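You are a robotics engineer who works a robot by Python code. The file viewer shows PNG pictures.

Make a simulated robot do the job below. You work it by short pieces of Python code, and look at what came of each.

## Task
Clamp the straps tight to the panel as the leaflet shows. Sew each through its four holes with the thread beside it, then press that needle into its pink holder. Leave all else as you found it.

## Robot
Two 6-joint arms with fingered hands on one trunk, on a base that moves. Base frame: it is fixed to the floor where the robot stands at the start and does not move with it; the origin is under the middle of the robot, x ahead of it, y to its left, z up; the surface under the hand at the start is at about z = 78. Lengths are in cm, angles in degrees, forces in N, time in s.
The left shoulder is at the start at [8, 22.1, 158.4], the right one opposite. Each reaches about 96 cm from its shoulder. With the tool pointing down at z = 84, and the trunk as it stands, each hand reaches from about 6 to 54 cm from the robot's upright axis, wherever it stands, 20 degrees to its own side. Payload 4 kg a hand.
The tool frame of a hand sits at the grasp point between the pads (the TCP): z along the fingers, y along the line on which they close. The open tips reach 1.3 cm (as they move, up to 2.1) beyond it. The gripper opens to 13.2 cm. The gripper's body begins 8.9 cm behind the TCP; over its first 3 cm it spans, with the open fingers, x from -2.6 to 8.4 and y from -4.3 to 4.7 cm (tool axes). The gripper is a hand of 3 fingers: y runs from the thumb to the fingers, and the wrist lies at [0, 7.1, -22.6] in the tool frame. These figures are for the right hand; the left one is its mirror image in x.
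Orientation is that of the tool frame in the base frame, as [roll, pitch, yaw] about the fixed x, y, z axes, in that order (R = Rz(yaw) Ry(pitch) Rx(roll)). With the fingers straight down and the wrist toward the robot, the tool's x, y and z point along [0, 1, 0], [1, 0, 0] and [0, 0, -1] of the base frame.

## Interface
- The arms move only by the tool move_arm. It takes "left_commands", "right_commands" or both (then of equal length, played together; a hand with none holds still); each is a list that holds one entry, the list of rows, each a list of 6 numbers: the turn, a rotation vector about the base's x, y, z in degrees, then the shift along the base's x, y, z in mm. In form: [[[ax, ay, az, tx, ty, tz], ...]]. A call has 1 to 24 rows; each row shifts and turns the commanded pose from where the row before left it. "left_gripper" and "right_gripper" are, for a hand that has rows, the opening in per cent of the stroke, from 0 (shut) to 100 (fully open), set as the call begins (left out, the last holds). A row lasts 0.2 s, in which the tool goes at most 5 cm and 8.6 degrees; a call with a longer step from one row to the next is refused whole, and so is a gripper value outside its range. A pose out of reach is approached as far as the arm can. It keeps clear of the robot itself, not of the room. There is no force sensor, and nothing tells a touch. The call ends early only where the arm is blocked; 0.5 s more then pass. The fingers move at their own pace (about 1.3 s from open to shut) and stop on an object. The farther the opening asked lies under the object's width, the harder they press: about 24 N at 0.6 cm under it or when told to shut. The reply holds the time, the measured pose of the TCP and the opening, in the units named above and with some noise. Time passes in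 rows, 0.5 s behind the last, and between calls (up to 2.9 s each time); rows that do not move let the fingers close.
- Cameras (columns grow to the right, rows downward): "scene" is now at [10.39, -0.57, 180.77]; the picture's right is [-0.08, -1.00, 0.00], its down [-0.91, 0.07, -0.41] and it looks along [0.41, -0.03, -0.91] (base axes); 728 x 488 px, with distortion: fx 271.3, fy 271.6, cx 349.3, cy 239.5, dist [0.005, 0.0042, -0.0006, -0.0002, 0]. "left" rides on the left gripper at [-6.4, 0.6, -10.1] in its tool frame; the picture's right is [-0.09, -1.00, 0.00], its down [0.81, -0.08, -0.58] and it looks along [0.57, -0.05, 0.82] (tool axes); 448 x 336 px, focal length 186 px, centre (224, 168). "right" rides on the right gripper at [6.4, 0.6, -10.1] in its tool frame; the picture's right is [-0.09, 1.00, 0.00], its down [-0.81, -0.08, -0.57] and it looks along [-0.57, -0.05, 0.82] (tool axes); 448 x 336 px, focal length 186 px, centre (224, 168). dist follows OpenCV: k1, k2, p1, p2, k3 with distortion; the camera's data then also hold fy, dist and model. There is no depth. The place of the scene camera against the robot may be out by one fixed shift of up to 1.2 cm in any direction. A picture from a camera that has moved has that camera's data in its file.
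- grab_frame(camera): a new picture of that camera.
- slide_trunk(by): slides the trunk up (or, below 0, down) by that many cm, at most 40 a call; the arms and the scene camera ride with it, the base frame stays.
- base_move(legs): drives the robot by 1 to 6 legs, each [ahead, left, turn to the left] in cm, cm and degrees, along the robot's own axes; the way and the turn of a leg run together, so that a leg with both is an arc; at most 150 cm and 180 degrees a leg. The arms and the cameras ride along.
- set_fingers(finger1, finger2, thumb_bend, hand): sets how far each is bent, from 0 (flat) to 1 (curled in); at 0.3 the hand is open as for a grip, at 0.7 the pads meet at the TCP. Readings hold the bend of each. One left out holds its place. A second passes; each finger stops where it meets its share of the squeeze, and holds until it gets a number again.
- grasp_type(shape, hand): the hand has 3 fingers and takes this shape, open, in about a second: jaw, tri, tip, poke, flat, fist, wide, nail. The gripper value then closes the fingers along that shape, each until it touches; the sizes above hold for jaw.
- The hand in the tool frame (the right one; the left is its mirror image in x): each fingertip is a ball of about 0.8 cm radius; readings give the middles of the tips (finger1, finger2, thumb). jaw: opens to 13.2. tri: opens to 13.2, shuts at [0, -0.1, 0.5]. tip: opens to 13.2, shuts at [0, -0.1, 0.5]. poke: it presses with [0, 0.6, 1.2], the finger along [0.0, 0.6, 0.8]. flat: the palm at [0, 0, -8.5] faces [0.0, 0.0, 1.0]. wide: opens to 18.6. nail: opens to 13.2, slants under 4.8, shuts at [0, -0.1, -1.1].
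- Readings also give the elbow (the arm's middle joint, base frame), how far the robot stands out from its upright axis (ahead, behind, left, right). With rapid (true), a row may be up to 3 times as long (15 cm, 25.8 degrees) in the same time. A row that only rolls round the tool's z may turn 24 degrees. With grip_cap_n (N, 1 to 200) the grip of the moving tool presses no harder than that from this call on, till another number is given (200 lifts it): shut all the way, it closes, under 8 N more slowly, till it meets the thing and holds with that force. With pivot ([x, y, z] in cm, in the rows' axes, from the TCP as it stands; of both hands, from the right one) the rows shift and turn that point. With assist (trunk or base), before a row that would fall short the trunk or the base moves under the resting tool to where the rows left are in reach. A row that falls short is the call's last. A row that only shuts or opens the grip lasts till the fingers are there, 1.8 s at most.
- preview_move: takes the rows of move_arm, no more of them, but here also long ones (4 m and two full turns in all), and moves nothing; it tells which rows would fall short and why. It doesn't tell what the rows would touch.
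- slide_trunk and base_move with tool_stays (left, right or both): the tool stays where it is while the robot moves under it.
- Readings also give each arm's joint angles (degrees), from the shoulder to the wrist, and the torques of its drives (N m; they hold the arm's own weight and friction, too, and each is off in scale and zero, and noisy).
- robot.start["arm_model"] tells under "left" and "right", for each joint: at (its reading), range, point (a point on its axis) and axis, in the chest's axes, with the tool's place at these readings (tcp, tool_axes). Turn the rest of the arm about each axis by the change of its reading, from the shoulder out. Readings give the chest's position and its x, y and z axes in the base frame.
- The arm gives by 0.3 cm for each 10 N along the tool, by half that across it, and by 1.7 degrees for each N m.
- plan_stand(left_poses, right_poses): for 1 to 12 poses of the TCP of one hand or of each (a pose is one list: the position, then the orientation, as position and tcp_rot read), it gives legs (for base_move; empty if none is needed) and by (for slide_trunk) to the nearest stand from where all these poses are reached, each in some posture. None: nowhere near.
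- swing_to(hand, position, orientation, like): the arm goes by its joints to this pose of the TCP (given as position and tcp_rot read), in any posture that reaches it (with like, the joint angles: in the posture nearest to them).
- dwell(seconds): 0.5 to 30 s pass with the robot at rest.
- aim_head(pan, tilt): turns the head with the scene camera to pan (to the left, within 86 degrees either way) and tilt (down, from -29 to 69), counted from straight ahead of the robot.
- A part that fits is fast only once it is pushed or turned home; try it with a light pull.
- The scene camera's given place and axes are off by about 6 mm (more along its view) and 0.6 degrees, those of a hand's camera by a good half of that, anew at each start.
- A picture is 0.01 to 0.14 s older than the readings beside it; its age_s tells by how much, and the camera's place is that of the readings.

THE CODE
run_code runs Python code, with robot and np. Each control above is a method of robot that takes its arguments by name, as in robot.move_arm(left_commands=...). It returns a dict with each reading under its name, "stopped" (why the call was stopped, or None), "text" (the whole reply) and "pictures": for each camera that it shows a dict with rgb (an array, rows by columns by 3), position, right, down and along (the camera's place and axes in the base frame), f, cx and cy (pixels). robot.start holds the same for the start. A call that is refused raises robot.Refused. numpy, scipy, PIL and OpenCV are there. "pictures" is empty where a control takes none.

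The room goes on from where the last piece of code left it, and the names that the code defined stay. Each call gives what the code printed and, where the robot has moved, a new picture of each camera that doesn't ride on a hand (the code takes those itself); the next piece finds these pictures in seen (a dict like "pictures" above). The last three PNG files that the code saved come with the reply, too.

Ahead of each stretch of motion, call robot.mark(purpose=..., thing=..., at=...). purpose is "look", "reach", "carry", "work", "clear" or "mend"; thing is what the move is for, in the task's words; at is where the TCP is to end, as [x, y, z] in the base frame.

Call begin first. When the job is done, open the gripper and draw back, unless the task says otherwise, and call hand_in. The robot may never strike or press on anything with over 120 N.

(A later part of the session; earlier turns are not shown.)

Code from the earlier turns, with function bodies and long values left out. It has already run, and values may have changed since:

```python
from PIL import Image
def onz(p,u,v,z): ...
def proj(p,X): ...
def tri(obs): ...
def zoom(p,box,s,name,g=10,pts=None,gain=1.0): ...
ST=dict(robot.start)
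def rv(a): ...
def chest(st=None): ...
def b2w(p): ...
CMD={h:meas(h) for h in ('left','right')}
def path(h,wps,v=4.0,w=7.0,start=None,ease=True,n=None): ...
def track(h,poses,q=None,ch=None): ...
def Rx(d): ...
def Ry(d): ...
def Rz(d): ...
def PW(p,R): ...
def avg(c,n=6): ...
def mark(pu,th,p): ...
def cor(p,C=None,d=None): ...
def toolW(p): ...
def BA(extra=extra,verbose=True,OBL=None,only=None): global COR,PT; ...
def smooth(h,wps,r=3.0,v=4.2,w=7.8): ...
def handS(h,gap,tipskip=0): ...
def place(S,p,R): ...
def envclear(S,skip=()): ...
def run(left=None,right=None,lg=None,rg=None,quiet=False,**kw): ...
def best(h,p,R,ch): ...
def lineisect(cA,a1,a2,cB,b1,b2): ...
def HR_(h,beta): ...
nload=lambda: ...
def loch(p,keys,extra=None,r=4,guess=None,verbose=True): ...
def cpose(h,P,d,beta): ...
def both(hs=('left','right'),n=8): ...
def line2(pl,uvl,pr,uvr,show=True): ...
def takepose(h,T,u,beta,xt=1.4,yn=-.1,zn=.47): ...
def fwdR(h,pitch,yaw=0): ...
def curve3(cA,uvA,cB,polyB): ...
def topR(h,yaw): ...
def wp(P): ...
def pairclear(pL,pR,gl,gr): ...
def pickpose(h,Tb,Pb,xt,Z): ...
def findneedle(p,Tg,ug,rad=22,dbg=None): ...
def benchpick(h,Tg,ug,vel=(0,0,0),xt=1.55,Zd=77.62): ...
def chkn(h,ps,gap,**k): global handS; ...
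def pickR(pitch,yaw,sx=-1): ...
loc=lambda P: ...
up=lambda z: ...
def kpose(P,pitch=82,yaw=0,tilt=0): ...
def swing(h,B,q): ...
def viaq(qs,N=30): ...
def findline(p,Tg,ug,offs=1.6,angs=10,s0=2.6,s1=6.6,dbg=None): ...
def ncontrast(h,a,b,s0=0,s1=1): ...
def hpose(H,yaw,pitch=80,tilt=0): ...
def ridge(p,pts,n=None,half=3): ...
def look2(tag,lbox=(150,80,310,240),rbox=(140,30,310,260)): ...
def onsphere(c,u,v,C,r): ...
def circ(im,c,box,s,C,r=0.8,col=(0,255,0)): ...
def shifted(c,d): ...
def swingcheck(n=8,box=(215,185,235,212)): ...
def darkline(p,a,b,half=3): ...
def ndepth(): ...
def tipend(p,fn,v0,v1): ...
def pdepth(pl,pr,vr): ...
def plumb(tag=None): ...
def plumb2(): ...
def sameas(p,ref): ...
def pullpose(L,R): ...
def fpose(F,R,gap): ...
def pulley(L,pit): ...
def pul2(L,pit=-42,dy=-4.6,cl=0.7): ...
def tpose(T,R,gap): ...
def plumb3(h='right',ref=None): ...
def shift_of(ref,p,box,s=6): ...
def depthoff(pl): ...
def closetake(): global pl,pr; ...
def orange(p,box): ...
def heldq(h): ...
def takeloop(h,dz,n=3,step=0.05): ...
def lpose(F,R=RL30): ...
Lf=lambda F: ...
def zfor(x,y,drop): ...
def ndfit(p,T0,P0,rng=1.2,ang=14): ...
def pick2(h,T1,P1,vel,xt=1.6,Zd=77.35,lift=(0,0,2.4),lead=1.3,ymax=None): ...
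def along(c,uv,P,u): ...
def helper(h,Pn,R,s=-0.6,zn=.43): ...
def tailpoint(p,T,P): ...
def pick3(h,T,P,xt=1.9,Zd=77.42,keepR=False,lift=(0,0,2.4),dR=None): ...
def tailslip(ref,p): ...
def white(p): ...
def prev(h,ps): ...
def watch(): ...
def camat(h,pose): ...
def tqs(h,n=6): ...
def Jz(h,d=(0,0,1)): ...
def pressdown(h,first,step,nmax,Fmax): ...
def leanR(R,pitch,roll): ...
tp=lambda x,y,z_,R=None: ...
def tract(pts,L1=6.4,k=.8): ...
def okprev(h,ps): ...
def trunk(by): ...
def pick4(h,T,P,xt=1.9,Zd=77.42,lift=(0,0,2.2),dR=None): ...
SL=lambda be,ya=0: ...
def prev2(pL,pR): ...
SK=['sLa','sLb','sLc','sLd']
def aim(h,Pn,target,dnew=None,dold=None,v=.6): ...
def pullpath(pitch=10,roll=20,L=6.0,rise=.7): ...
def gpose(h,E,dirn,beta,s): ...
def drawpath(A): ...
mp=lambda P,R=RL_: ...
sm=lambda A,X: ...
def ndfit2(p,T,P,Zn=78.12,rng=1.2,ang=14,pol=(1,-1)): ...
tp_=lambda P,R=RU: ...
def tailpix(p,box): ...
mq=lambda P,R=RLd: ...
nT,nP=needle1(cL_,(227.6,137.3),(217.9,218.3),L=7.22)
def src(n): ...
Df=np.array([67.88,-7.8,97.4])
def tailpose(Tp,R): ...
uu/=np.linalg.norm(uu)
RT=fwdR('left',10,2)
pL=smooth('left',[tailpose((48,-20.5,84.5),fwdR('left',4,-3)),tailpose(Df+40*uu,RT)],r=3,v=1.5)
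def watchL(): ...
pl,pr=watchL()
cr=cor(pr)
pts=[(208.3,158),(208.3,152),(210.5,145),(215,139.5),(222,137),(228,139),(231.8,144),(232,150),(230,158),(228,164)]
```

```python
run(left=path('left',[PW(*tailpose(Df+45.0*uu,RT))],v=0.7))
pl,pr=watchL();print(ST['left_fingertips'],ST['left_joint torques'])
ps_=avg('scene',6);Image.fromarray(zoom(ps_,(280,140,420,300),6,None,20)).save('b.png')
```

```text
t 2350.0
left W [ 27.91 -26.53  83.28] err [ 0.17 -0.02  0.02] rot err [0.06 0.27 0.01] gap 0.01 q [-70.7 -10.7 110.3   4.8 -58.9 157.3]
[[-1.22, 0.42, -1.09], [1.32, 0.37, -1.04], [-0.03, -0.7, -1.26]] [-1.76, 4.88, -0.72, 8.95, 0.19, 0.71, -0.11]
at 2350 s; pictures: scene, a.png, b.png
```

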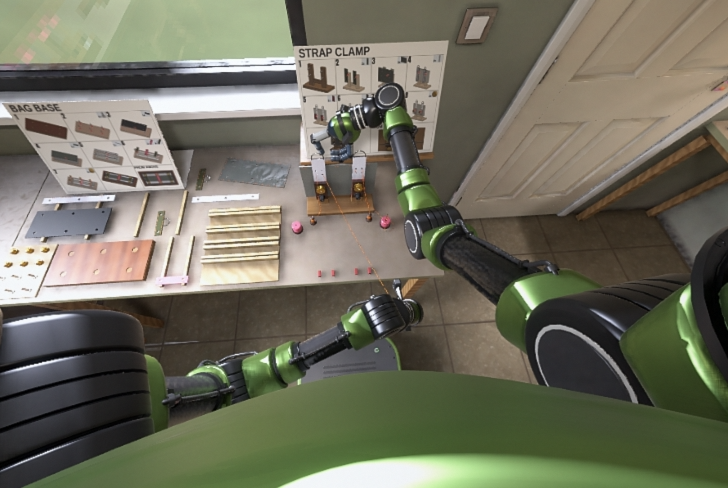

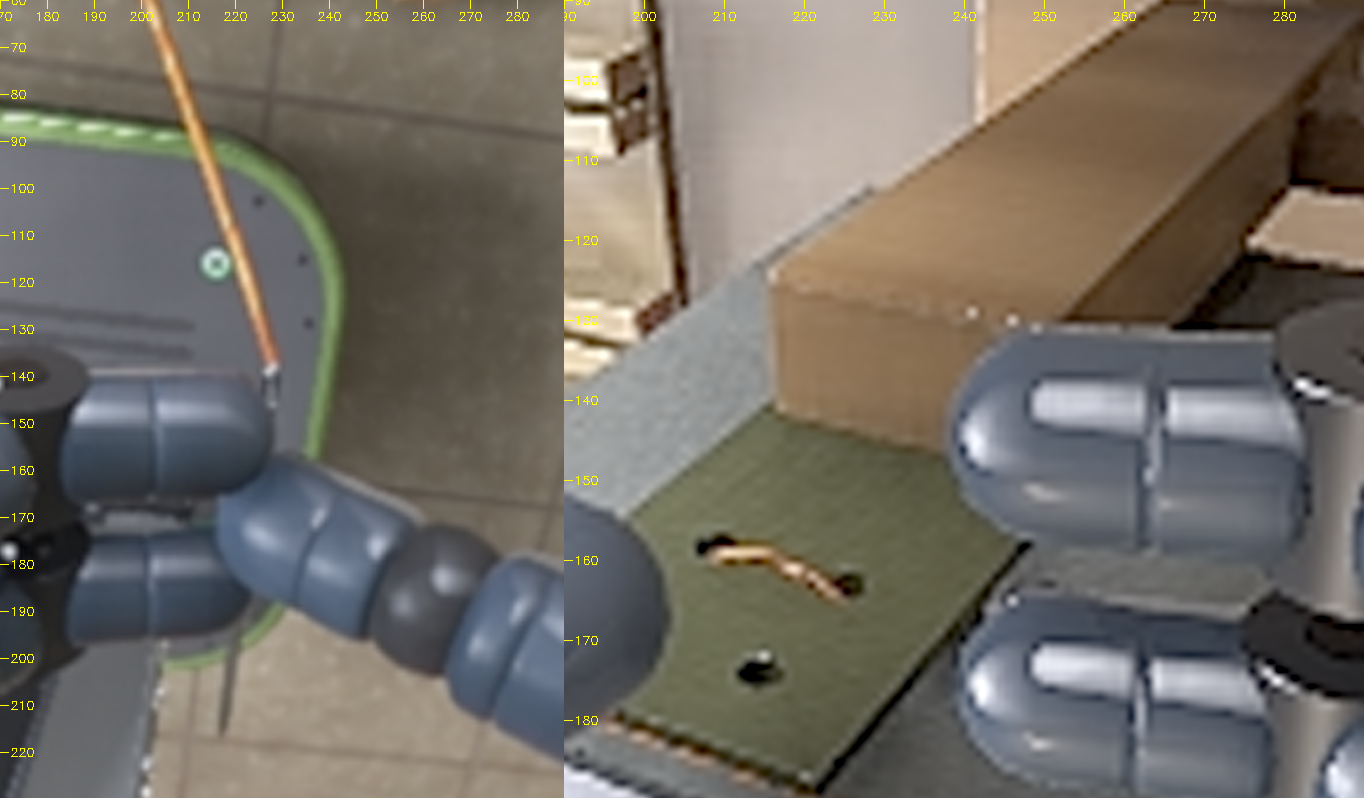

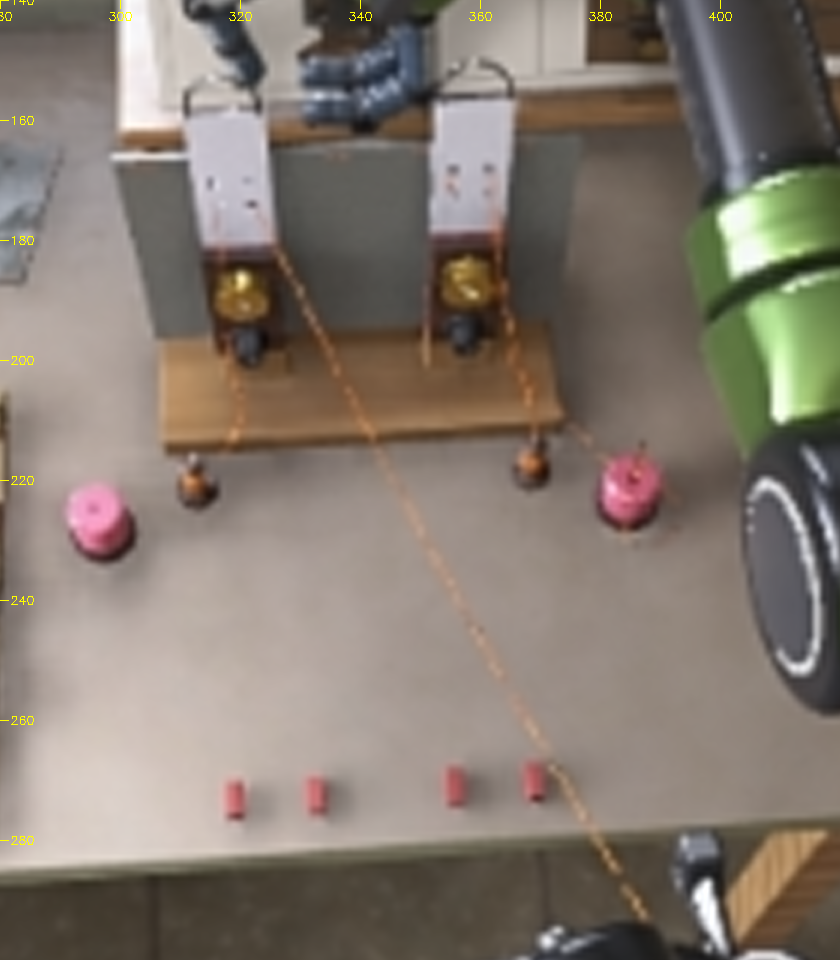

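```python
run(left=path('left',[PW(*tailpose(Df+46.0*uu,RT))],v=0.35))
pl,pr=watchL();print(ST['left_fingertips'],ST['left_joint torques'])
ps_=avg('scene',8);Image.fromarray(zoom(ps_,(290,150,380,240),10,None,20)).save('b.png')
```

```text
t 2351.2
left W [ 26.97 -26.92  83.05] err [0.09 0.01 0.09] rot err [ 0.2   0.25 -0.03] gap 0.01 q [-72.5 -10.7 109.8   3.5 -58.3 159.3]
[[-1.22, 0.42, -1.09], [1.32, 0.37, -1.04], [-0.03, -0.7, -1.26]] [-1.59, 4.31, -0.76, 9.34, 0.18, 0.68, -0.12]
at 2351 s; pictures: scene, a.png, b.png
```

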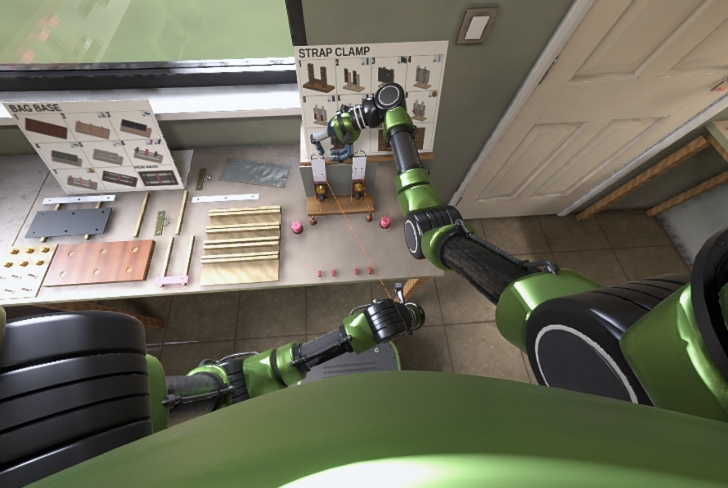

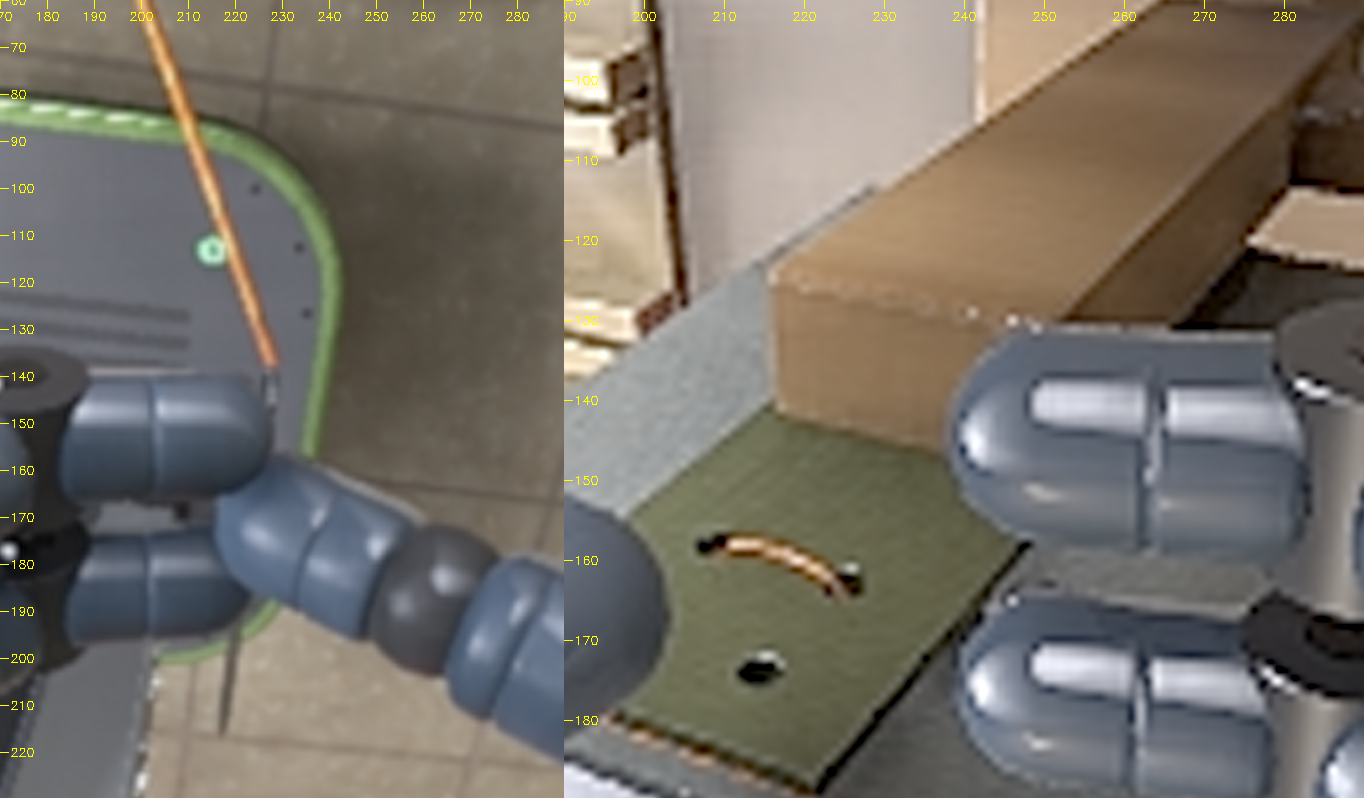

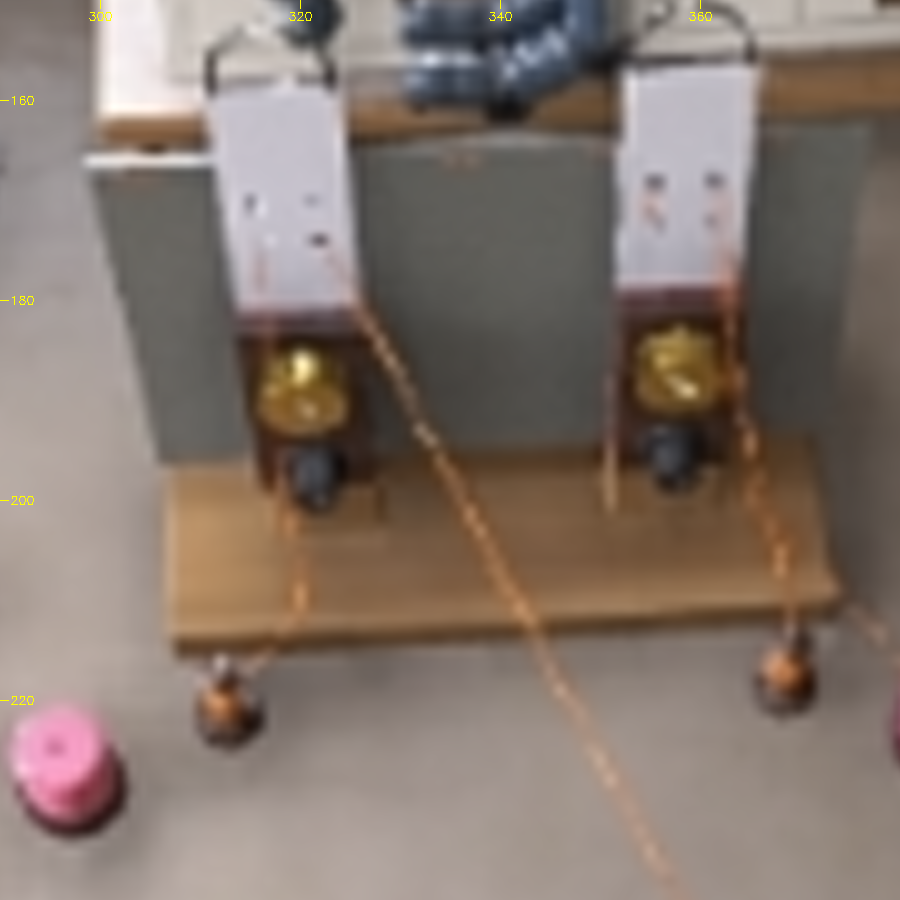

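```python
run(left=path('left',[PW(*tailpose(Df+47.5*uu,RT))],v=0.4))
pl,pr=watchL();print(ST['left_fingertips'],ST['left_joint torques'])
ps_=avg('scene',8);Image.fromarray(zoom(ps_,(290,150,380,240),10,None,20)).save('b.png')
```

```text
t 2352.5
left W [ 25.75 -27.52  82.42] err [ 0.15  0.04 -0.09] rot err [0.02 0.21 0.  ] gap 0.01 q [-75.  -10.4 108.7   1.5 -57.4 162.2]
[[-1.22, 0.42, -1.09], [1.32, 0.37, -1.04], [-0.03, -0.7, -1.26]] [-1.21, 4.67, -1.02, 9.09, 0.17, 0.67, -0.06]
at 2353 s; pictures: scene, a.png, b.png
```

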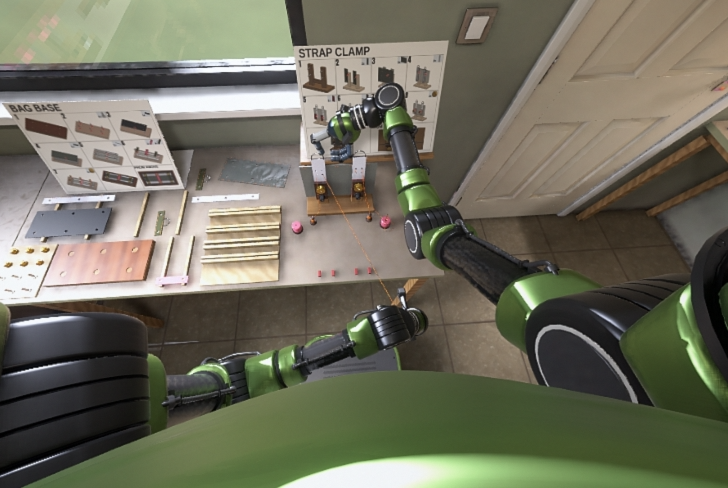

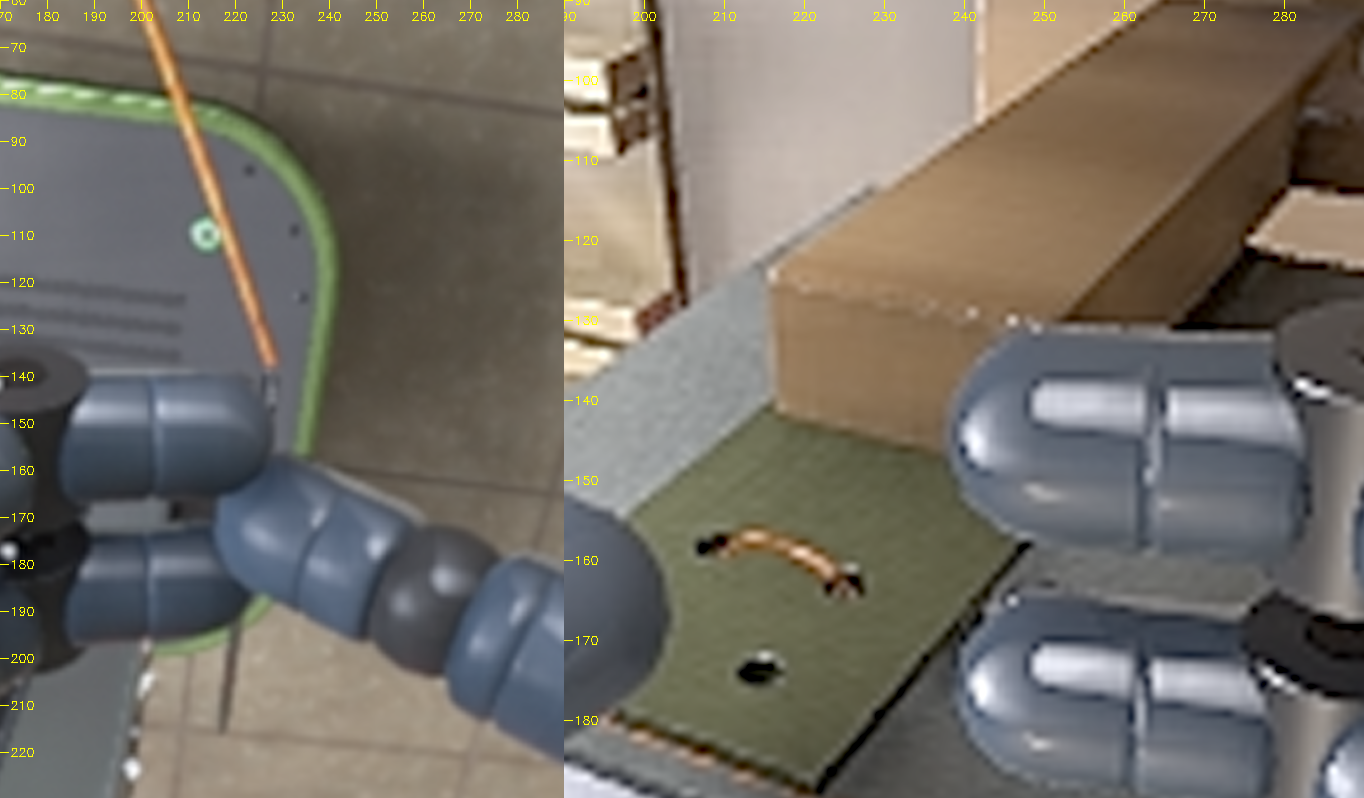

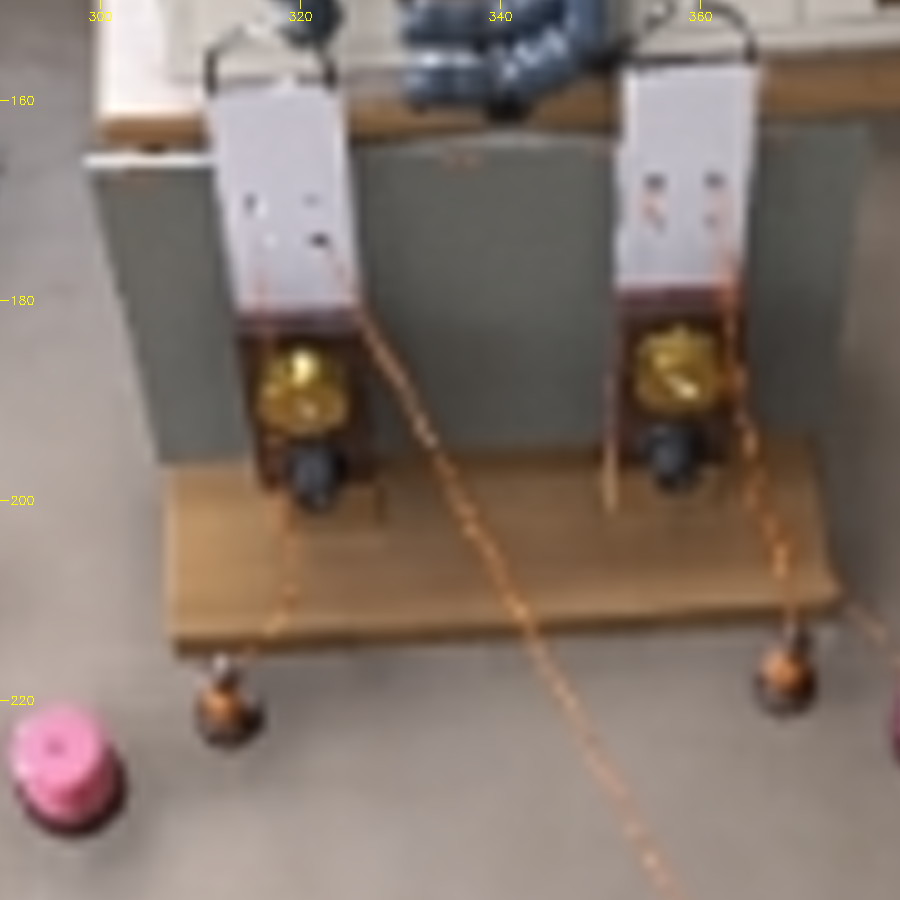

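```python
run(left=path('left',[PW(*tailpose(Df+49.2*uu,fwdR('left',9,-1)))],v=0.4))
pl,pr=watchL();print(ST['left_fingertips'],ST['left_joint torques'])
ps_=avg('scene',8);Image.fromarray(zoom(ps_,(290,150,380,240),10,None,20)).save('b.png')
```

```text
t 2354.3
left W [ 24.22 -28.16  81.98] err [ 0.07  0.03 -0.04] rot err [ 0.21 -0.02  0.19] gap 0.01 q [-76.7  -9.9 107.5   3.1 -57.  161. ]
[[-1.22, 0.42, -1.09], [1.32, 0.37, -1.04], [-0.03, -0.7, -1.26]] [-1.04, 5.63, -1.12, 9.02, 0.35, 0.7, -0.19]
at 2355 s; pictures: scene, a.png, b.png
```

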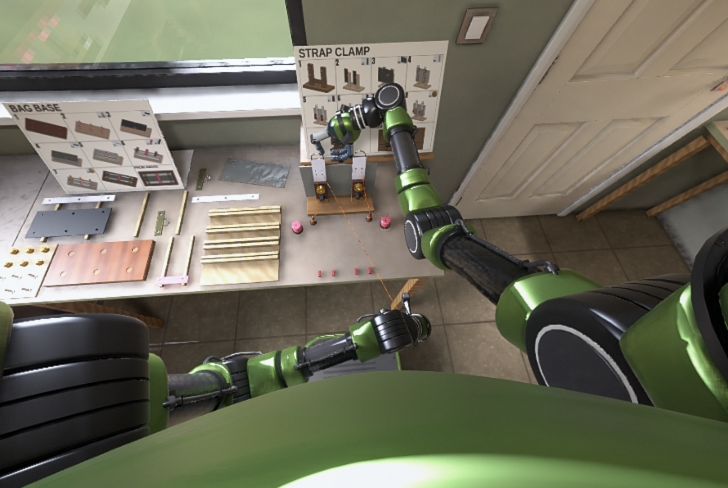

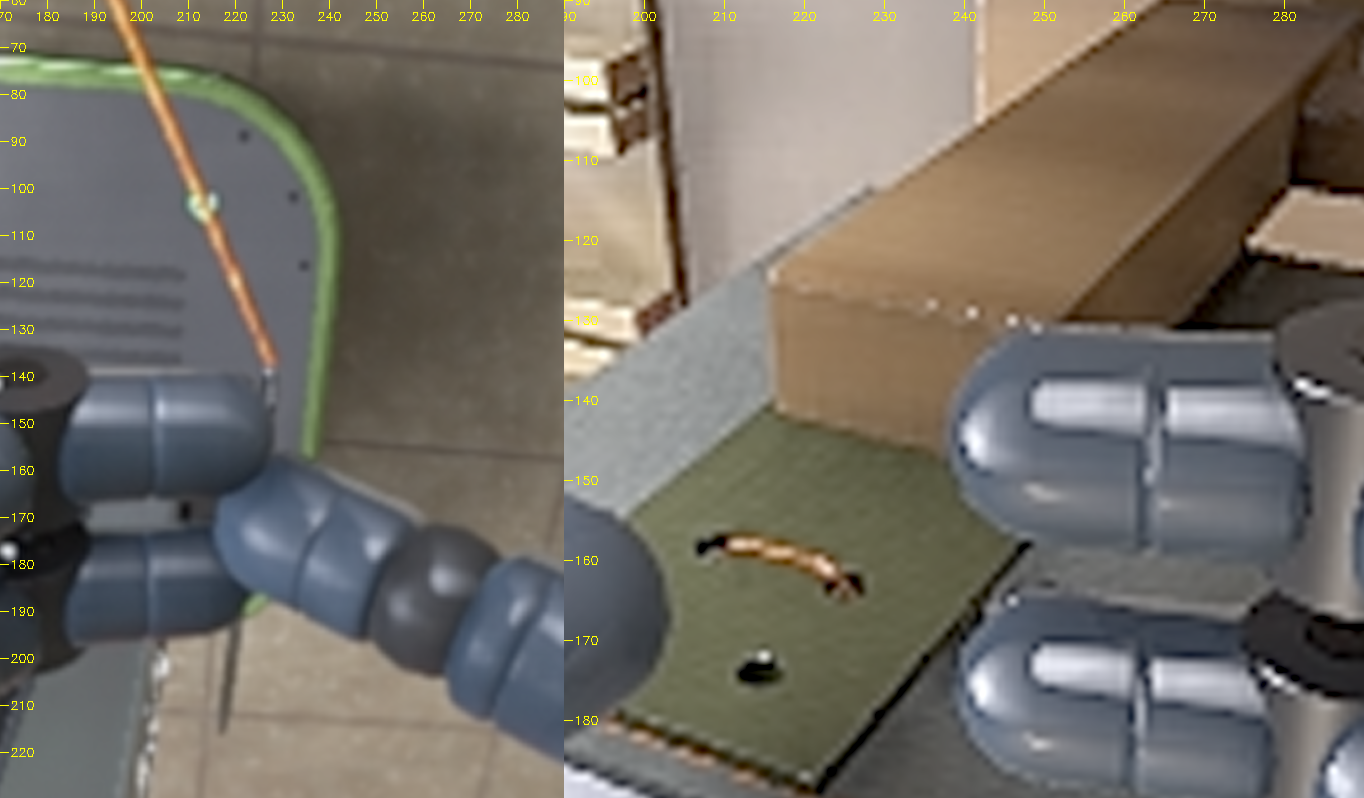

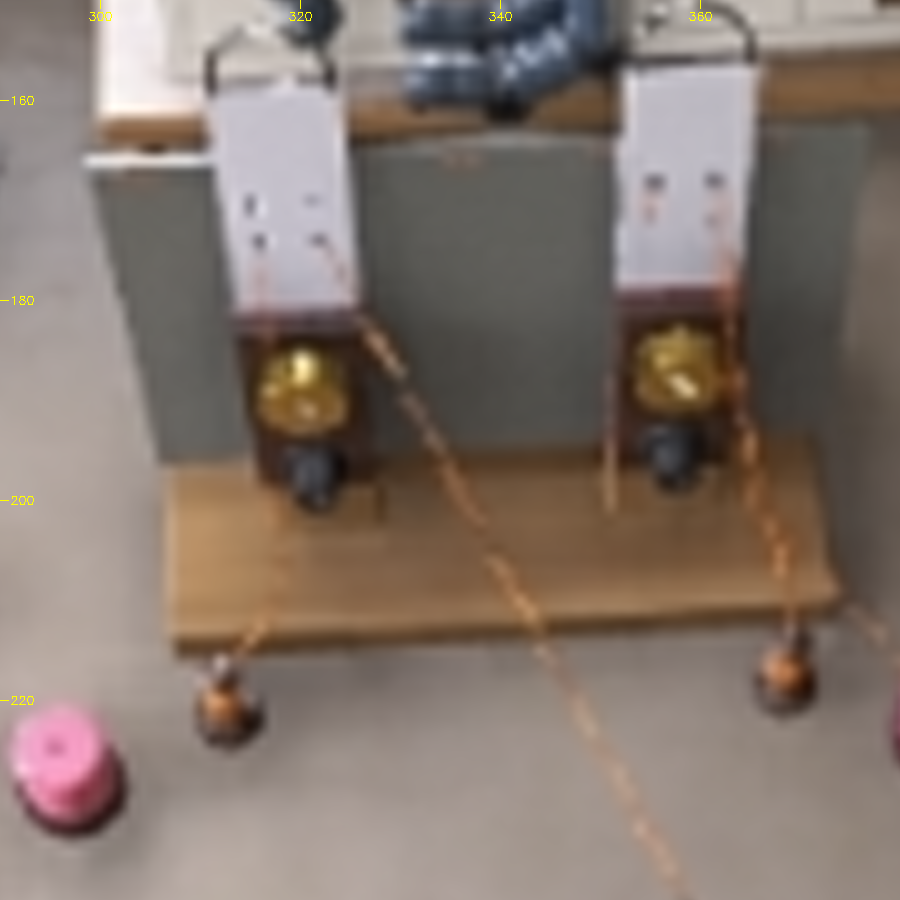

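```python
c0=chest();print(c0[0],b2w(c0[0]))
Nb=np.array([70.15,-7.36,99.2])
for dz in (0,-6,-12,-18):
    ch=(c0[0]+[0,0,dz],c0[1])
    Gp=cpose('left',(71.1,-7.5,99.2),[1,.06,0],72)
    print('dz',dz,'left',best('left',*Gp,ch)[:40],'watch',best('right',np.array([62,-17.5,99.5]),fwdR('right',72,35),ch)[:40])
    for be,ya,pi in ((-22,14,0),(-22,14,5),(-10,14,0),(-35,14,5),(-22,22,5),(-30,20,8)):
        R=Ry(-pi)@Rz(ya)@HR_('right',be);G=helper('right',Nb,R,s=-.6);p=G[0]+[5.5,.33,0]
        print('   ',be,ya,pi,best('right',p,R,ch)[:34],'start %.2f %s'%envclear(place(handS('right',1.5),*G))[:2],'end %.1f %s'%envclear(place(handS('right',.3),p,R))[:2])
```

```text
[  1.95 -13.6  141.16] [  5.44 -12.62 141.16]
dz 0 left [1, 23, 82, 32, -101, -81] m13 | [1, 23, watch [3, -4, 105, 74, -82, 25] m33 | [3, -4, 
    -22 14 0 [-10, 61, 22, 62, -89, 82] m19 | [ start 0.37 stripL end 1.3 leaf
    -22 14 5 [-10, 52, 38, 61, -90, 85] m24 | [ start 0.30 strapL end 2.3 leaf
    -10 14 0 [-14, 57, 33, 50, -90, 90] m25 | [ start 0.39 stripL end 2.1 leaf
    -35 14 5 unreach start 0.41 stripL end 1.3 leaf
    -22 22 5 unreach start -0.06 strapL end 2.1 leaf
    -30 20 8 [-9, 62, 16, 67, -92, 68] m14 | [- start -0.03 strapL end 2.0 leaf
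dz -6 left [1, 25, 89, 34, -109, -75] m5 | [1, 25,  watch [3, -3, 114, 73, -84, 35] m30 | [3, -3, 
    -22 14 0 [-10, 57, 39, 63, -95, 94] m19 | [ start 0.37 stripL end 1.3 leaf
    -22 14 5 [-10, 52, 49, 62, -95, 94] m19 | [ start 0.30 strapL end 2.3 leaf
    -10 14 0 [-14, 57, 44, 51, -96, 98] m18 | [ start 0.39 stripL end 2.1 leaf
    -35 14 5 [-7, 54, 39, 74, -95, 86] m19 | [- start 0.41 stripL end 1.3 leaf
    -22 22 5 [-11, 59, 37, 61, -99, 85] m15 | [ start -0.06 strapL end 2.1 leaf
    -30 20 8 [-9, 56, 38, 68, -99, 83] m16 | [- start -0.03 strapL end 2.0 leaf
dz -12 left [1, 28, 94, 36, -116, -70] m-1 | [1, 28, watch [3, 1, 121, 72, -87, 45] m25 | [3, 1, 12
    -22 14 0 [-10, 58, 46, 64, -99, 102] m15 |  start 0.37 stripL end 1.3 leaf
    -22 14 5 [-10, 55, 54, 62, -99, 101] m15 |  start 0.30 strapL end 2.3 leaf
    -10 14 0 [-14, 59, 49, 52, -101, 105] m13 | start 0.39 stripL end 2.1 leaf
    -35 14 5 [-7, 55, 48, 75, -98, 96] m17 | [- start 0.41 stripL end 1.3 leaf
    -22 22 5 [-11, 60, 44, 62, -104, 93] m11 |  start -0.06 strapL end 2.1 leaf
    -30 20 8 [-9, 57, 47, 70, -102, 92] m13 | [ start -0.03 strapL end 2.0 leaf
dz -18 left lim -7 watch [3, 6, 127, 72, -91, 55] m20 | [3, 6, 12
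    -22 14 0 [-10, 62, 50, 65, -102, 108] m12 | start 0.37 stripL end 1.3 leaf
    -22 14 5 [-10, 58, 57, 64, -102, 107] m12 | start 0.30 strapL end 2.3 leaf
    -10 14 0 [-14, 63, 51, 53, -105, 110] m9 |  start 0.39 stripL end 2.1 leaf
    -35 14 5 [-7, 57, 53, 76, -100, 103] m15 |  start 0.41 stripL end 1.3 leaf
    -22 22 5 [-11, 63, 48, 64, -107, 100] m8 |  start -0.06 strapL end 2.1 leaf
    -30 20 8 [-9, 60, 51, 71, -104, 99] m10 | [ start -0.03 strapL end 2.0 leaf
at 2355 s; pictures: none, as the robot has not moved
```

```python
print({k:np.round(PT[k],2).tolist() for k in SK})
Gpre=cpose('left',(66.6,-7.72,99.22),[1,.06,0],72);print(Gpre[0])
wps=[((33,-24,91),fwdR('left',3,-25)),((44,-18,97),topR('left',-80)),((52,-13.5,98.5),Rx(-22)@topR('left',-140)),((57,-9.5,99.2),SL(55,10)),Gpre]
print([ (np.round(w[1][:,2],2).tolist(),np.round(w[1][:,0],2).tolist()) for w in wps])
pL=smooth('left',wps,r=4,v=3.0)
Q,E=track('left',pL);print(np.round(Q[::2]).astype(int).tolist(),E.max())
print(chkn('left',pL,0,load=nload()))
GRw=(np.array([62,-17.8,99.7]),fwdR('right',72,35))
pR0=smooth('right',[((72,-10.5,105),Rz(6)@HR_('right',-25)),((70.5,-13.5,110),Rz(8)@HR_('right',-18)),((62,-18,109.5),fwdR('right',40,18)),GRw],r=3,v=3.5)
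print(chkn('right',pR0,2.2),len(pL),len(pR0))
pR=[CMD['right']]*max(len(pL)-len(pR0),0)+pR0
print(pairclear(pL,pR,0,2.2))
```

```text
{'sLa': [67.83, -5.78, 99.23], 'sLb': [67.83, -7.58, 99.23], 'sLc': [67.85, -5.78, 97.43], 'sLd': [67.85, -7.58, 97.43]}
[61.15 -8.41 99.47]
[([0.05, -0.02, -1.0], [-0.91, 0.42, -0.05]), ([0.0, 0.0, -1.0], [-0.17, 0.98, 0.0]), ([0.0, -0.37, -0.93], [0.77, 0.6, -0.24]), ([0.14, -0.81, -0.57], [0.98, 0.17, 0.0]), ([0.06, -0.95, -0.31], [1.0, 0.06, -0.0])]
[[-73, -10, 109, 9, -60, 154], [-61, -8, 114, 24, -74, 134], [-51, -3, 116, 35, -91, 120], [-44, 3, 113, 42, -107, 107], [-40, 9, 109, 46, -115, 95], [-35, 15, 105, 47, -115, 82], [-32, 18, 104, 45, -115, 66], [-28, 20, 107, 39, -115, 45], [-25, 20, 111, 28, -115, 19], [-25, 20, 113, 12, -115, -10], [-23, 18, 110, 3, -115, -33], [-18, 15, 109, 4, -115, -47], [-11, 12, 109, 11, -115, -59], [-4, 12, 103, 22, -110, -71], [1, 16, 92, 33, -104, -78]] 25.729850016639343
left 29 rows env (np.float64(4.53), 'strapL', array([61.2, -8.4, 99.5])) other 9.0 load (np.float64(1.13), 'strapL', array([61.2, -8.4, 99.5])) margin 0 err 25.73
False
right 14 rows env (np.float64(1.26), 'ring2R', array([ 70.2, -13.2, 108.9])) other 9.0 load (9, '') margin 9 err 0.01
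True 29 14
[9.7, 7.3, 5.5, 4.1, 3.5, 3.3, 3.0, 3.0, 3.2, 3.2, 2.9, 2.7, 2.8, 3.1, 3.8, 5.0, 5.7, 6.7, 6.3, 4.5, 4.2, 5.1, 6.4, 5.6, 4.7, 4.4, 4.6, 4.6, 4.9]
at 2355 s; pictures: none, as the robot has not moved
```

```python
def zR(zd,yaw,h='left'):
    zd=np.array(zd,float)/np.linalg.norm(zd);ax=np.cross([0,0,-1.],zd);a=np.arcsin(np.linalg.norm(ax));return rv(ax/np.linalg.norm(ax)*a)@topR(h,yaw)
wps=[((33,-23,89),zR((.15,-.2,-1),-25)),((44,-17,94),zR((.25,-.5,-1),-80)),((52,-13,97),zR((.22,-.85,-1),-135)),((57,-9.8,99),SL(60,8)),Gpre]
pL=smooth('left',wps,r=4,v=3.0)
Q,E=track('left',pL);print(np.round(Q[::2]).astype(int).tolist(),E.max())
print(chkn('left',pL,0,load=nload()))
pR=[CMD['right']]*max(len(pL)-len(pR0),0)+pR0
print(pairclear(pL,pR,0,2.2))
print([round(float(np.linalg.norm(wp(x)[0]+wp(x)[1]@nT-Df)),1) for x in pL])
```

```text
[[-73, -11, 109, 9, -58, 153], [-60, -13, 116, 27, -66, 127], [-47, -12, 119, 40, -80, 105], [-39, -9, 119, 45, -94, 87], [-33, -6, 118, 47, -106, 71], [-28, -2, 116, 47, -115, 54], [-24, 2, 114, 43, -115, 36], [-21, 5, 113, 36, -115, 17], [-18, 7, 112, 28, -115, -4], [-16, 9, 111, 20, -115, -25], [-12, 9, 110, 17, -115, -44], [-8, 9, 107, 19, -114, -61], [-1, 14, 97, 30, -106, -75]] 9.92877252440118
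left 26 rows env (np.float64(4.53), 'strapL', array([61.2, -8.4, 99.5])) other 9.0 load (np.float64(1.13), 'strapL', array([61.2, -8.4, 99.5])) margin 0 err 9.93
False
[10.3, 9.3, 8.8, 8.7, 8.2, 7.6, 7.2, 7.0, 7.1, 7.3, 7.7, 8.1, 8.9, 9.9, 10.9, 11.8, 11.6, 10.3, 9.8, 8.8, 7.1, 5.5, 4.4, 4.3, 4.4, 4.9]
[47.8, 45.1, 42.5, 39.8, 37.5, 35.6, 34.0, 32.4, 30.8, 29.3, 27.8, 26.5, 25.3, 24.1, 22.9, 21.8, 20.7, 19.5, 18.3, 17.2, 16.1, 15.0, 13.8, 12.2, 9.9, 8.7]
at 2355 s; pictures: none, as the robot has not moved
```

```python
for wps in ([((33,-23,88),zR((.2,-.1,-1),-22)),((44,-18,91),zR((.55,-.25,-1),-75)),((52,-13.5,94),zR((.6,-.7,-1),-130)),((57,-10,98),SL(62,16)),Gpre],
            [((33,-23,89),zR((.25,-.1,-1),-20)),((44,-18,93),zR((.8,-.3,-1),-70)),((52,-13.5,96),zR((.85,-.9,-1),-125)),((57,-10,98.5),SL(68,18)),Gpre]):
    pL=smooth('left',wps,r=4,v=3.0)
    Q,E=track('left',pL);print(np.round(Q[::2]).astype(int).tolist(),E.max())
    print(chkn('left',pL,0,load=nload()))
    pR=[CMD['right']]*max(len(pL)-len(pR0),0)+pR0
    print(pairclear(pL,pR,0,2.2));print([np.round(wp(x)[1]@[-1,0,0],2).tolist() for x in pL[::3]])
```

```text
[[-73, -11, 109, 8, -58, 154], [-62, -12, 115, 21, -67, 131], [-52, -11, 118, 30, -79, 111], [-47, -8, 118, 31, -89, 94], [-43, -7, 118, 30, -98, 77], [-40, -5, 117, 27, -105, 60], [-36, -4, 117, 23, -111, 42], [-32, -2, 117, 18, -114, 22], [-28, -1, 116, 12, -115, 2], [-22, 0, 116, 10, -114, -19], [-15, 1, 114, 13, -109, -39], [-7, 5, 109, 20, -106, -58], [-1, 13, 97, 31, -104, -74]] 0.3659165566058961
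left 26 rows env (np.float64(4.53), 'strapL', array([61.2, -8.4, 99.5])) other 9.0 load (np.float64(1.13), 'strapL', array([61.2, -8.4, 99.5])) margin 0 err 0.37
False
[10.3, 9.0, 8.2, 7.7, 7.4, 7.2, 7.2, 7.2, 7.2, 7.2, 7.4, 7.8, 8.5, 9.7, 10.8, 10.9, 11.8, 13.8, 12.2, 10.7, 8.6, 6.7, 5.1, 4.7, 4.5, 4.9]
[[0.98, -0.06, 0.16], [0.92, -0.33, 0.22], [0.7, -0.64, 0.31], [0.38, -0.86, 0.34], [0.0, -0.95, 0.31], [-0.38, -0.9, 0.23], [-0.7, -0.7, 0.13], [-0.9, -0.42, 0.05], [-0.99, -0.11, 0.01]]
[[-74, -11, 109, 7, -58, 155], [-64, -12, 116, 18, -65, 135], [-55, -12, 120, 26, -75, 115], [-50, -11, 121, 26, -84, 98], [-47, -10, 122, 25, -90, 82], [-43, -10, 123, 22, -95, 64], [-38, -9, 123, 20, -100, 46], [-32, -8, 123, 18, -104, 26], [-27, -6, 122, 15, -107, 5], [-20, -4, 120, 15, -107, -16], [-13, -2, 117, 18, -104, -36], [-6, 2, 111, 25, -101, -56], [0, 12, 97, 32, -104, -74]] 0.0028726613959300196
left 26 rows env (np.float64(4.53), 'strapL', array([61.2, -8.4, 99.5])) other 9.0 load (np.float64(1.13), 'strapL', array([61.2, -8.4, 99.5])) margin 8 err 0.00
True
[10.3, 9.2, 8.4, 8.0, 7.8, 7.0, 6.4, 6.1, 6.0, 6.0, 6.3, 6.7, 7.6, 8.9, 10.0, 10.3, 11.3, 13.4, 12.3, 10.1, 8.3, 6.5, 5.2, 4.6, 4.4, 4.9]
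[[0.98, -0.05, 0.17], [0.93, -0.28, 0.25], [0.73, -0.58, 0.37], [0.42, -0.8, 0.43], [0.05, -0.92, 0.4], [-0.33, -0.9, 0.29], [-0.65, -0.74, 0.17], [-0.88, -0.47, 0.07], [-0.99, -0.12, 0.0]]
at 2355 s; pictures: none, as the robot has not moved
```

```python
pL=smooth('left',wps,r=4,v=3.5,w=8.45);print(len(pL))
pR=[CMD['right']]*max(len(pL)-len(pR0),0)+pR0
pc=pairclear(pL,pR,0,2.2);print(min(pc))
assert chkn('left',pL,0,load=nload()) and chkn('right',pR,2.2) and min(pc)>3 and prev2(pL,pR)
mark('carry','left needle to the upper inner hole of the left strap',Gpre[0])
run(left=pL,right=pR)
pl,pr=avg('left',10),avg('right',10)
Image.fromarray(np.hstack([zoom(pl,(0,0,448,336),2,None,20),zoom(pr,(0,0,448,336),2,None,20)])).save('b.png')
ps_=avg('scene',6);Image.fromarray(zoom(ps_,(280,140,400,270),7,None,20)).save('a.png')
for p in (pl,pr):
    p['d']=np.zeros(6);print(proj(cor(p),np.array([PT[k] for k in SK])).round(1).tolist())
```

```text
23
4.4
left 23 rows env (np.float64(4.53), 'strapL', array([61.2, -8.4, 99.5])) other 9.0 load (np.float64(1.13), 'strapL', array([61.2, -8.4, 99.5])) margin 8 err 0.00
right 23 rows env (np.float64(1.26), 'ring2R', array([ 70.2, -13.2, 108.9])) other 9.0 load (9, '') margin 9 err 0.01
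prev2 True ['every row is in reach']
t 2359.9
left W [61.12 -8.38 99.3 ] err [-0.04  0.03 -0.17] rot err [-0.21 -0.04  0.  ] gap 0.01 q [   0.8   15.1   93.3   33.5 -104.6  -78.6]
right W [ 61.86 -17.89  99.78] err [-0.14 -0.09  0.08] rot err [-0.12 -0.24 -0.08] gap 2.17 q [  3.   -5.2 107.   74.3 -81.8  25.8]
[[220.7, 248.7], [214.6, 228.8], [242.0, 243.6], [234.4, 224.8]]
[[160.6, 79.5], [172.5, 83.3], [166.2, 94.4], [177.5, 98.4]]
at 2361 s; pictures: scene, b.png, a.png
```

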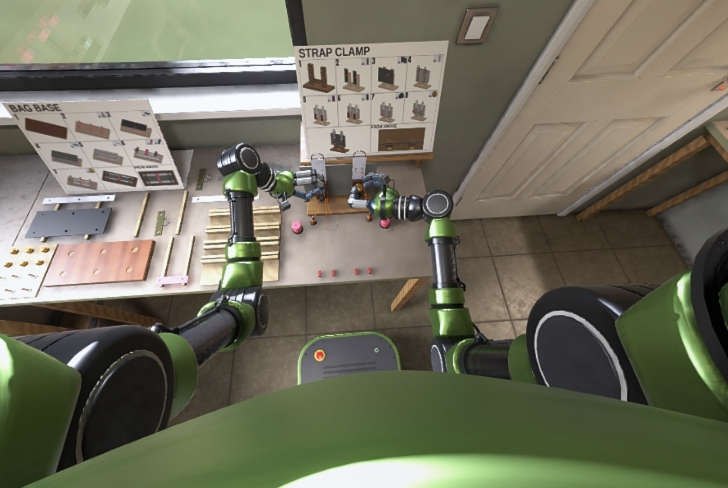

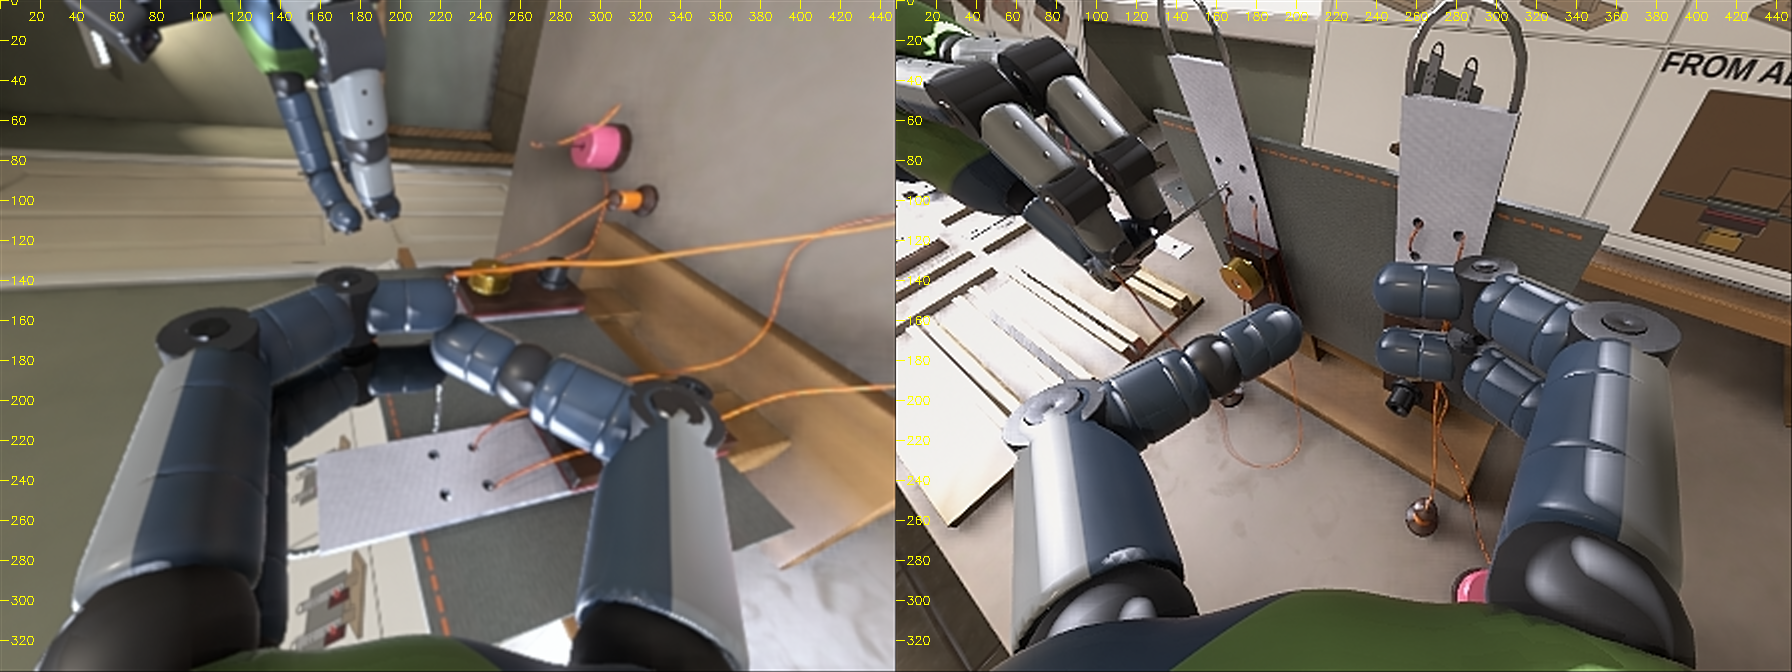

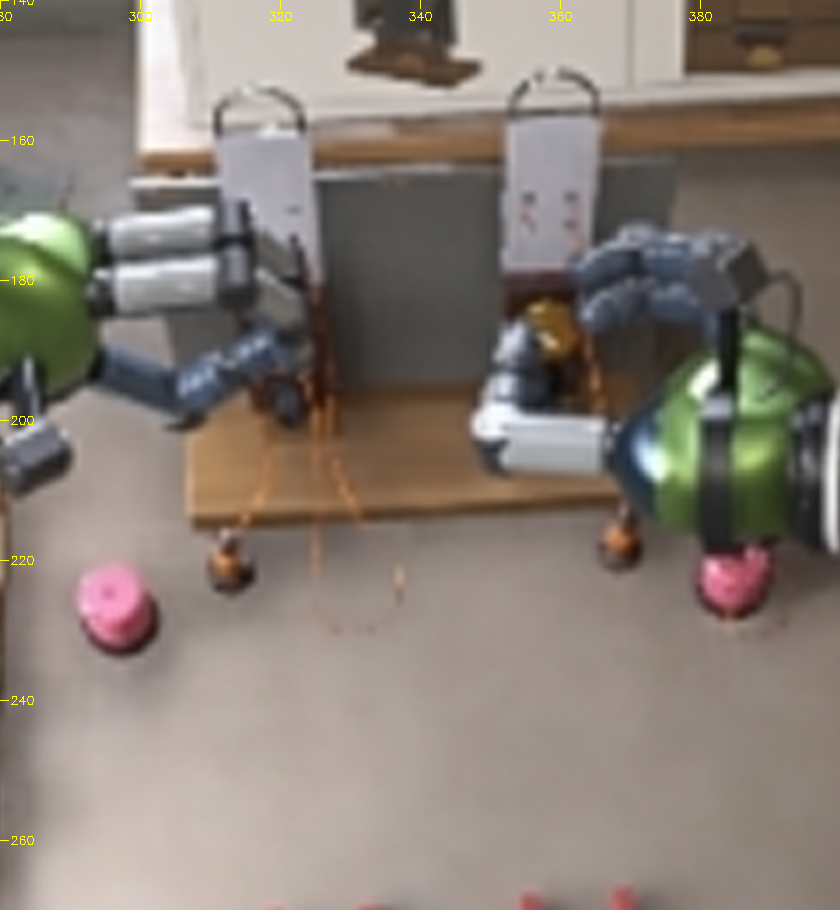

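```python
ol=loch(pl,['sLa','sLb'],guess=[(222.7,247.5),(216.5,227.5)],extra={'sLc':(244,242.5),'sLd':(236.5,223.5)});orr=loch(pr,['sLa','sLb'],guess=[(161,80),(173,84)],extra={'sLc':(166.6,94.9),'sLd':(178,99)})
print(ol,orr)
Image.fromarray(np.hstack([zoom(pl,(200,190,260,255),13,None,5,gain=1.2),zoom(pr,(130,65,190,130),13,None,5,gain=1.2)])).save('b.png')
```

```text
locate [ 0.08  0.03  0.13 -0.03 -0.06  0.02] res px [ 0.7  0.1 -0.1  0.3 -0.3 -0.2 -0.6  0.1]
locate [ 0.    0.03  0.04  0.04 -0.03  0.02] res px [ 0.1  0.2 -0.1 -0.2  0.   0.  -0.1 -0.1]
{'sLa': array([221.77, 247.29]), 'sLb': array([216.34, 227.29]), 'sLc': (244, 242.5), 'sLd': (236.5, 223.5)} {'sLa': array([160.94,  79.92]), 'sLb': array([173.06,  84.03]), 'sLc': (166.6, 94.9), 'sLd': (178, 99)}
at 2361 s; pictures: b.png
```

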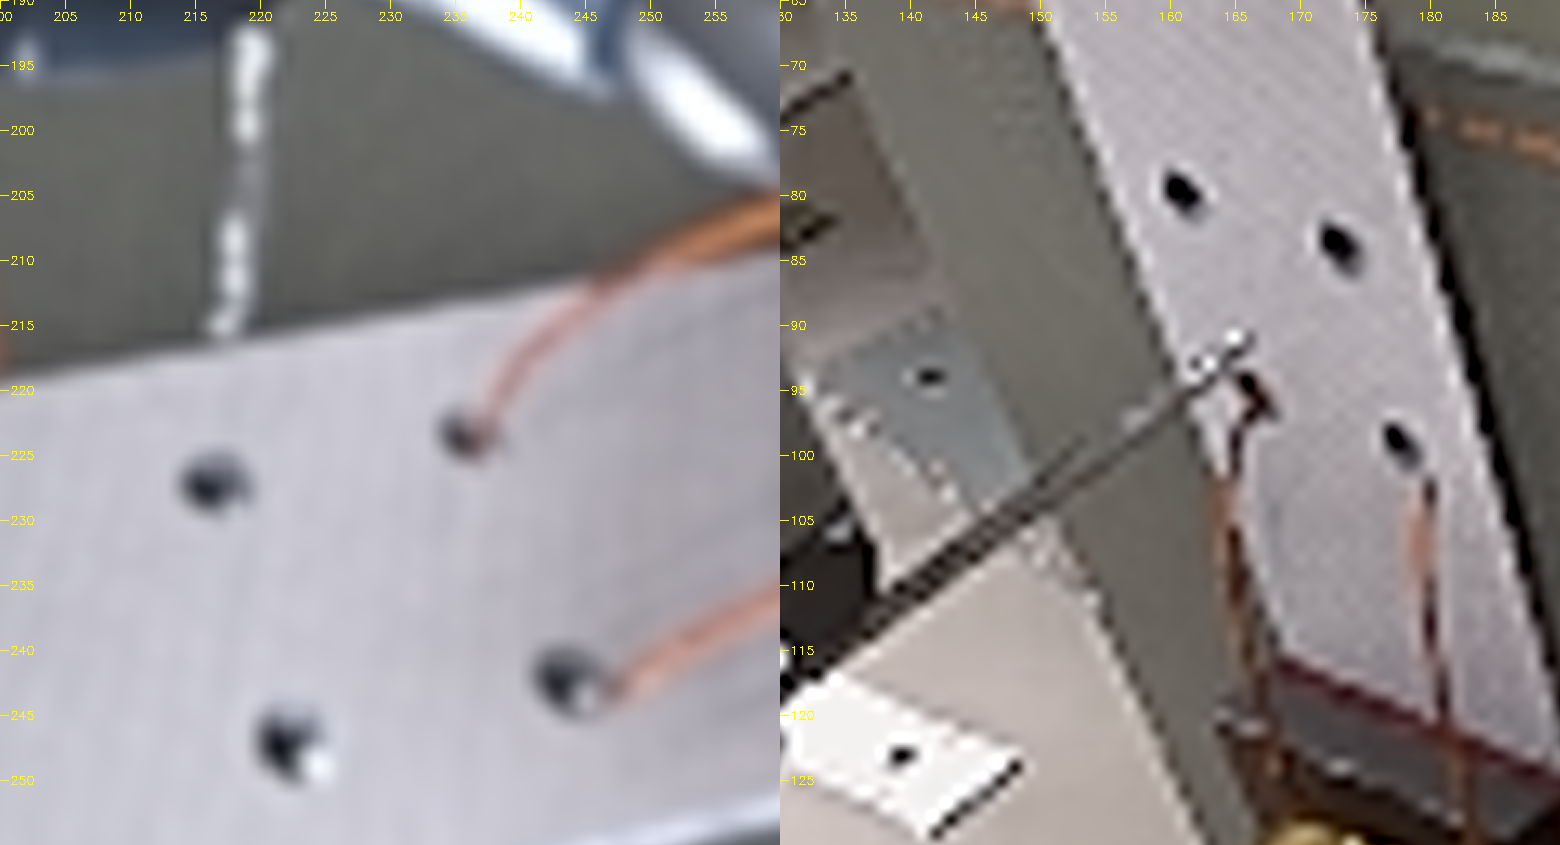

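```python
cl,cr=cor(pl),cor(pr)
H,e=tri([(cl,216.6,227.3),(cr,173.1,84.1)]);print('hole',H,e)
Pn,e=tri([(cl,217.4,218.0),(cr,166,91)]);print('point',Pn,e)
Lp,u=lineisect(cl,(219.4,194),(217.5,216),cr,(138,112.3),(165.5,91.4));print(Lp,u)
t,R=toolW(pl);print(R.T@(Pn-t),R.T@u,nP,nT)
```

```text
hole [67.83 -7.59 99.2 ] [[-0.1, 0.0], [0.0, 0.1]]
point [66.62 -7.69 99.17] [[0.5, -0.4], [-0.1, -0.6]]
[68.3  -7.7  99.14] [ 1.    0.06 -0.02]
[ 5.42 -0.34 -0.24] [ 1.   -0.02  0.01] [ 5.48 -0.34 -0.27] [-1.74 -0.36 -0.27]
at 2361 s; pictures: none, as the robot has not moved
```

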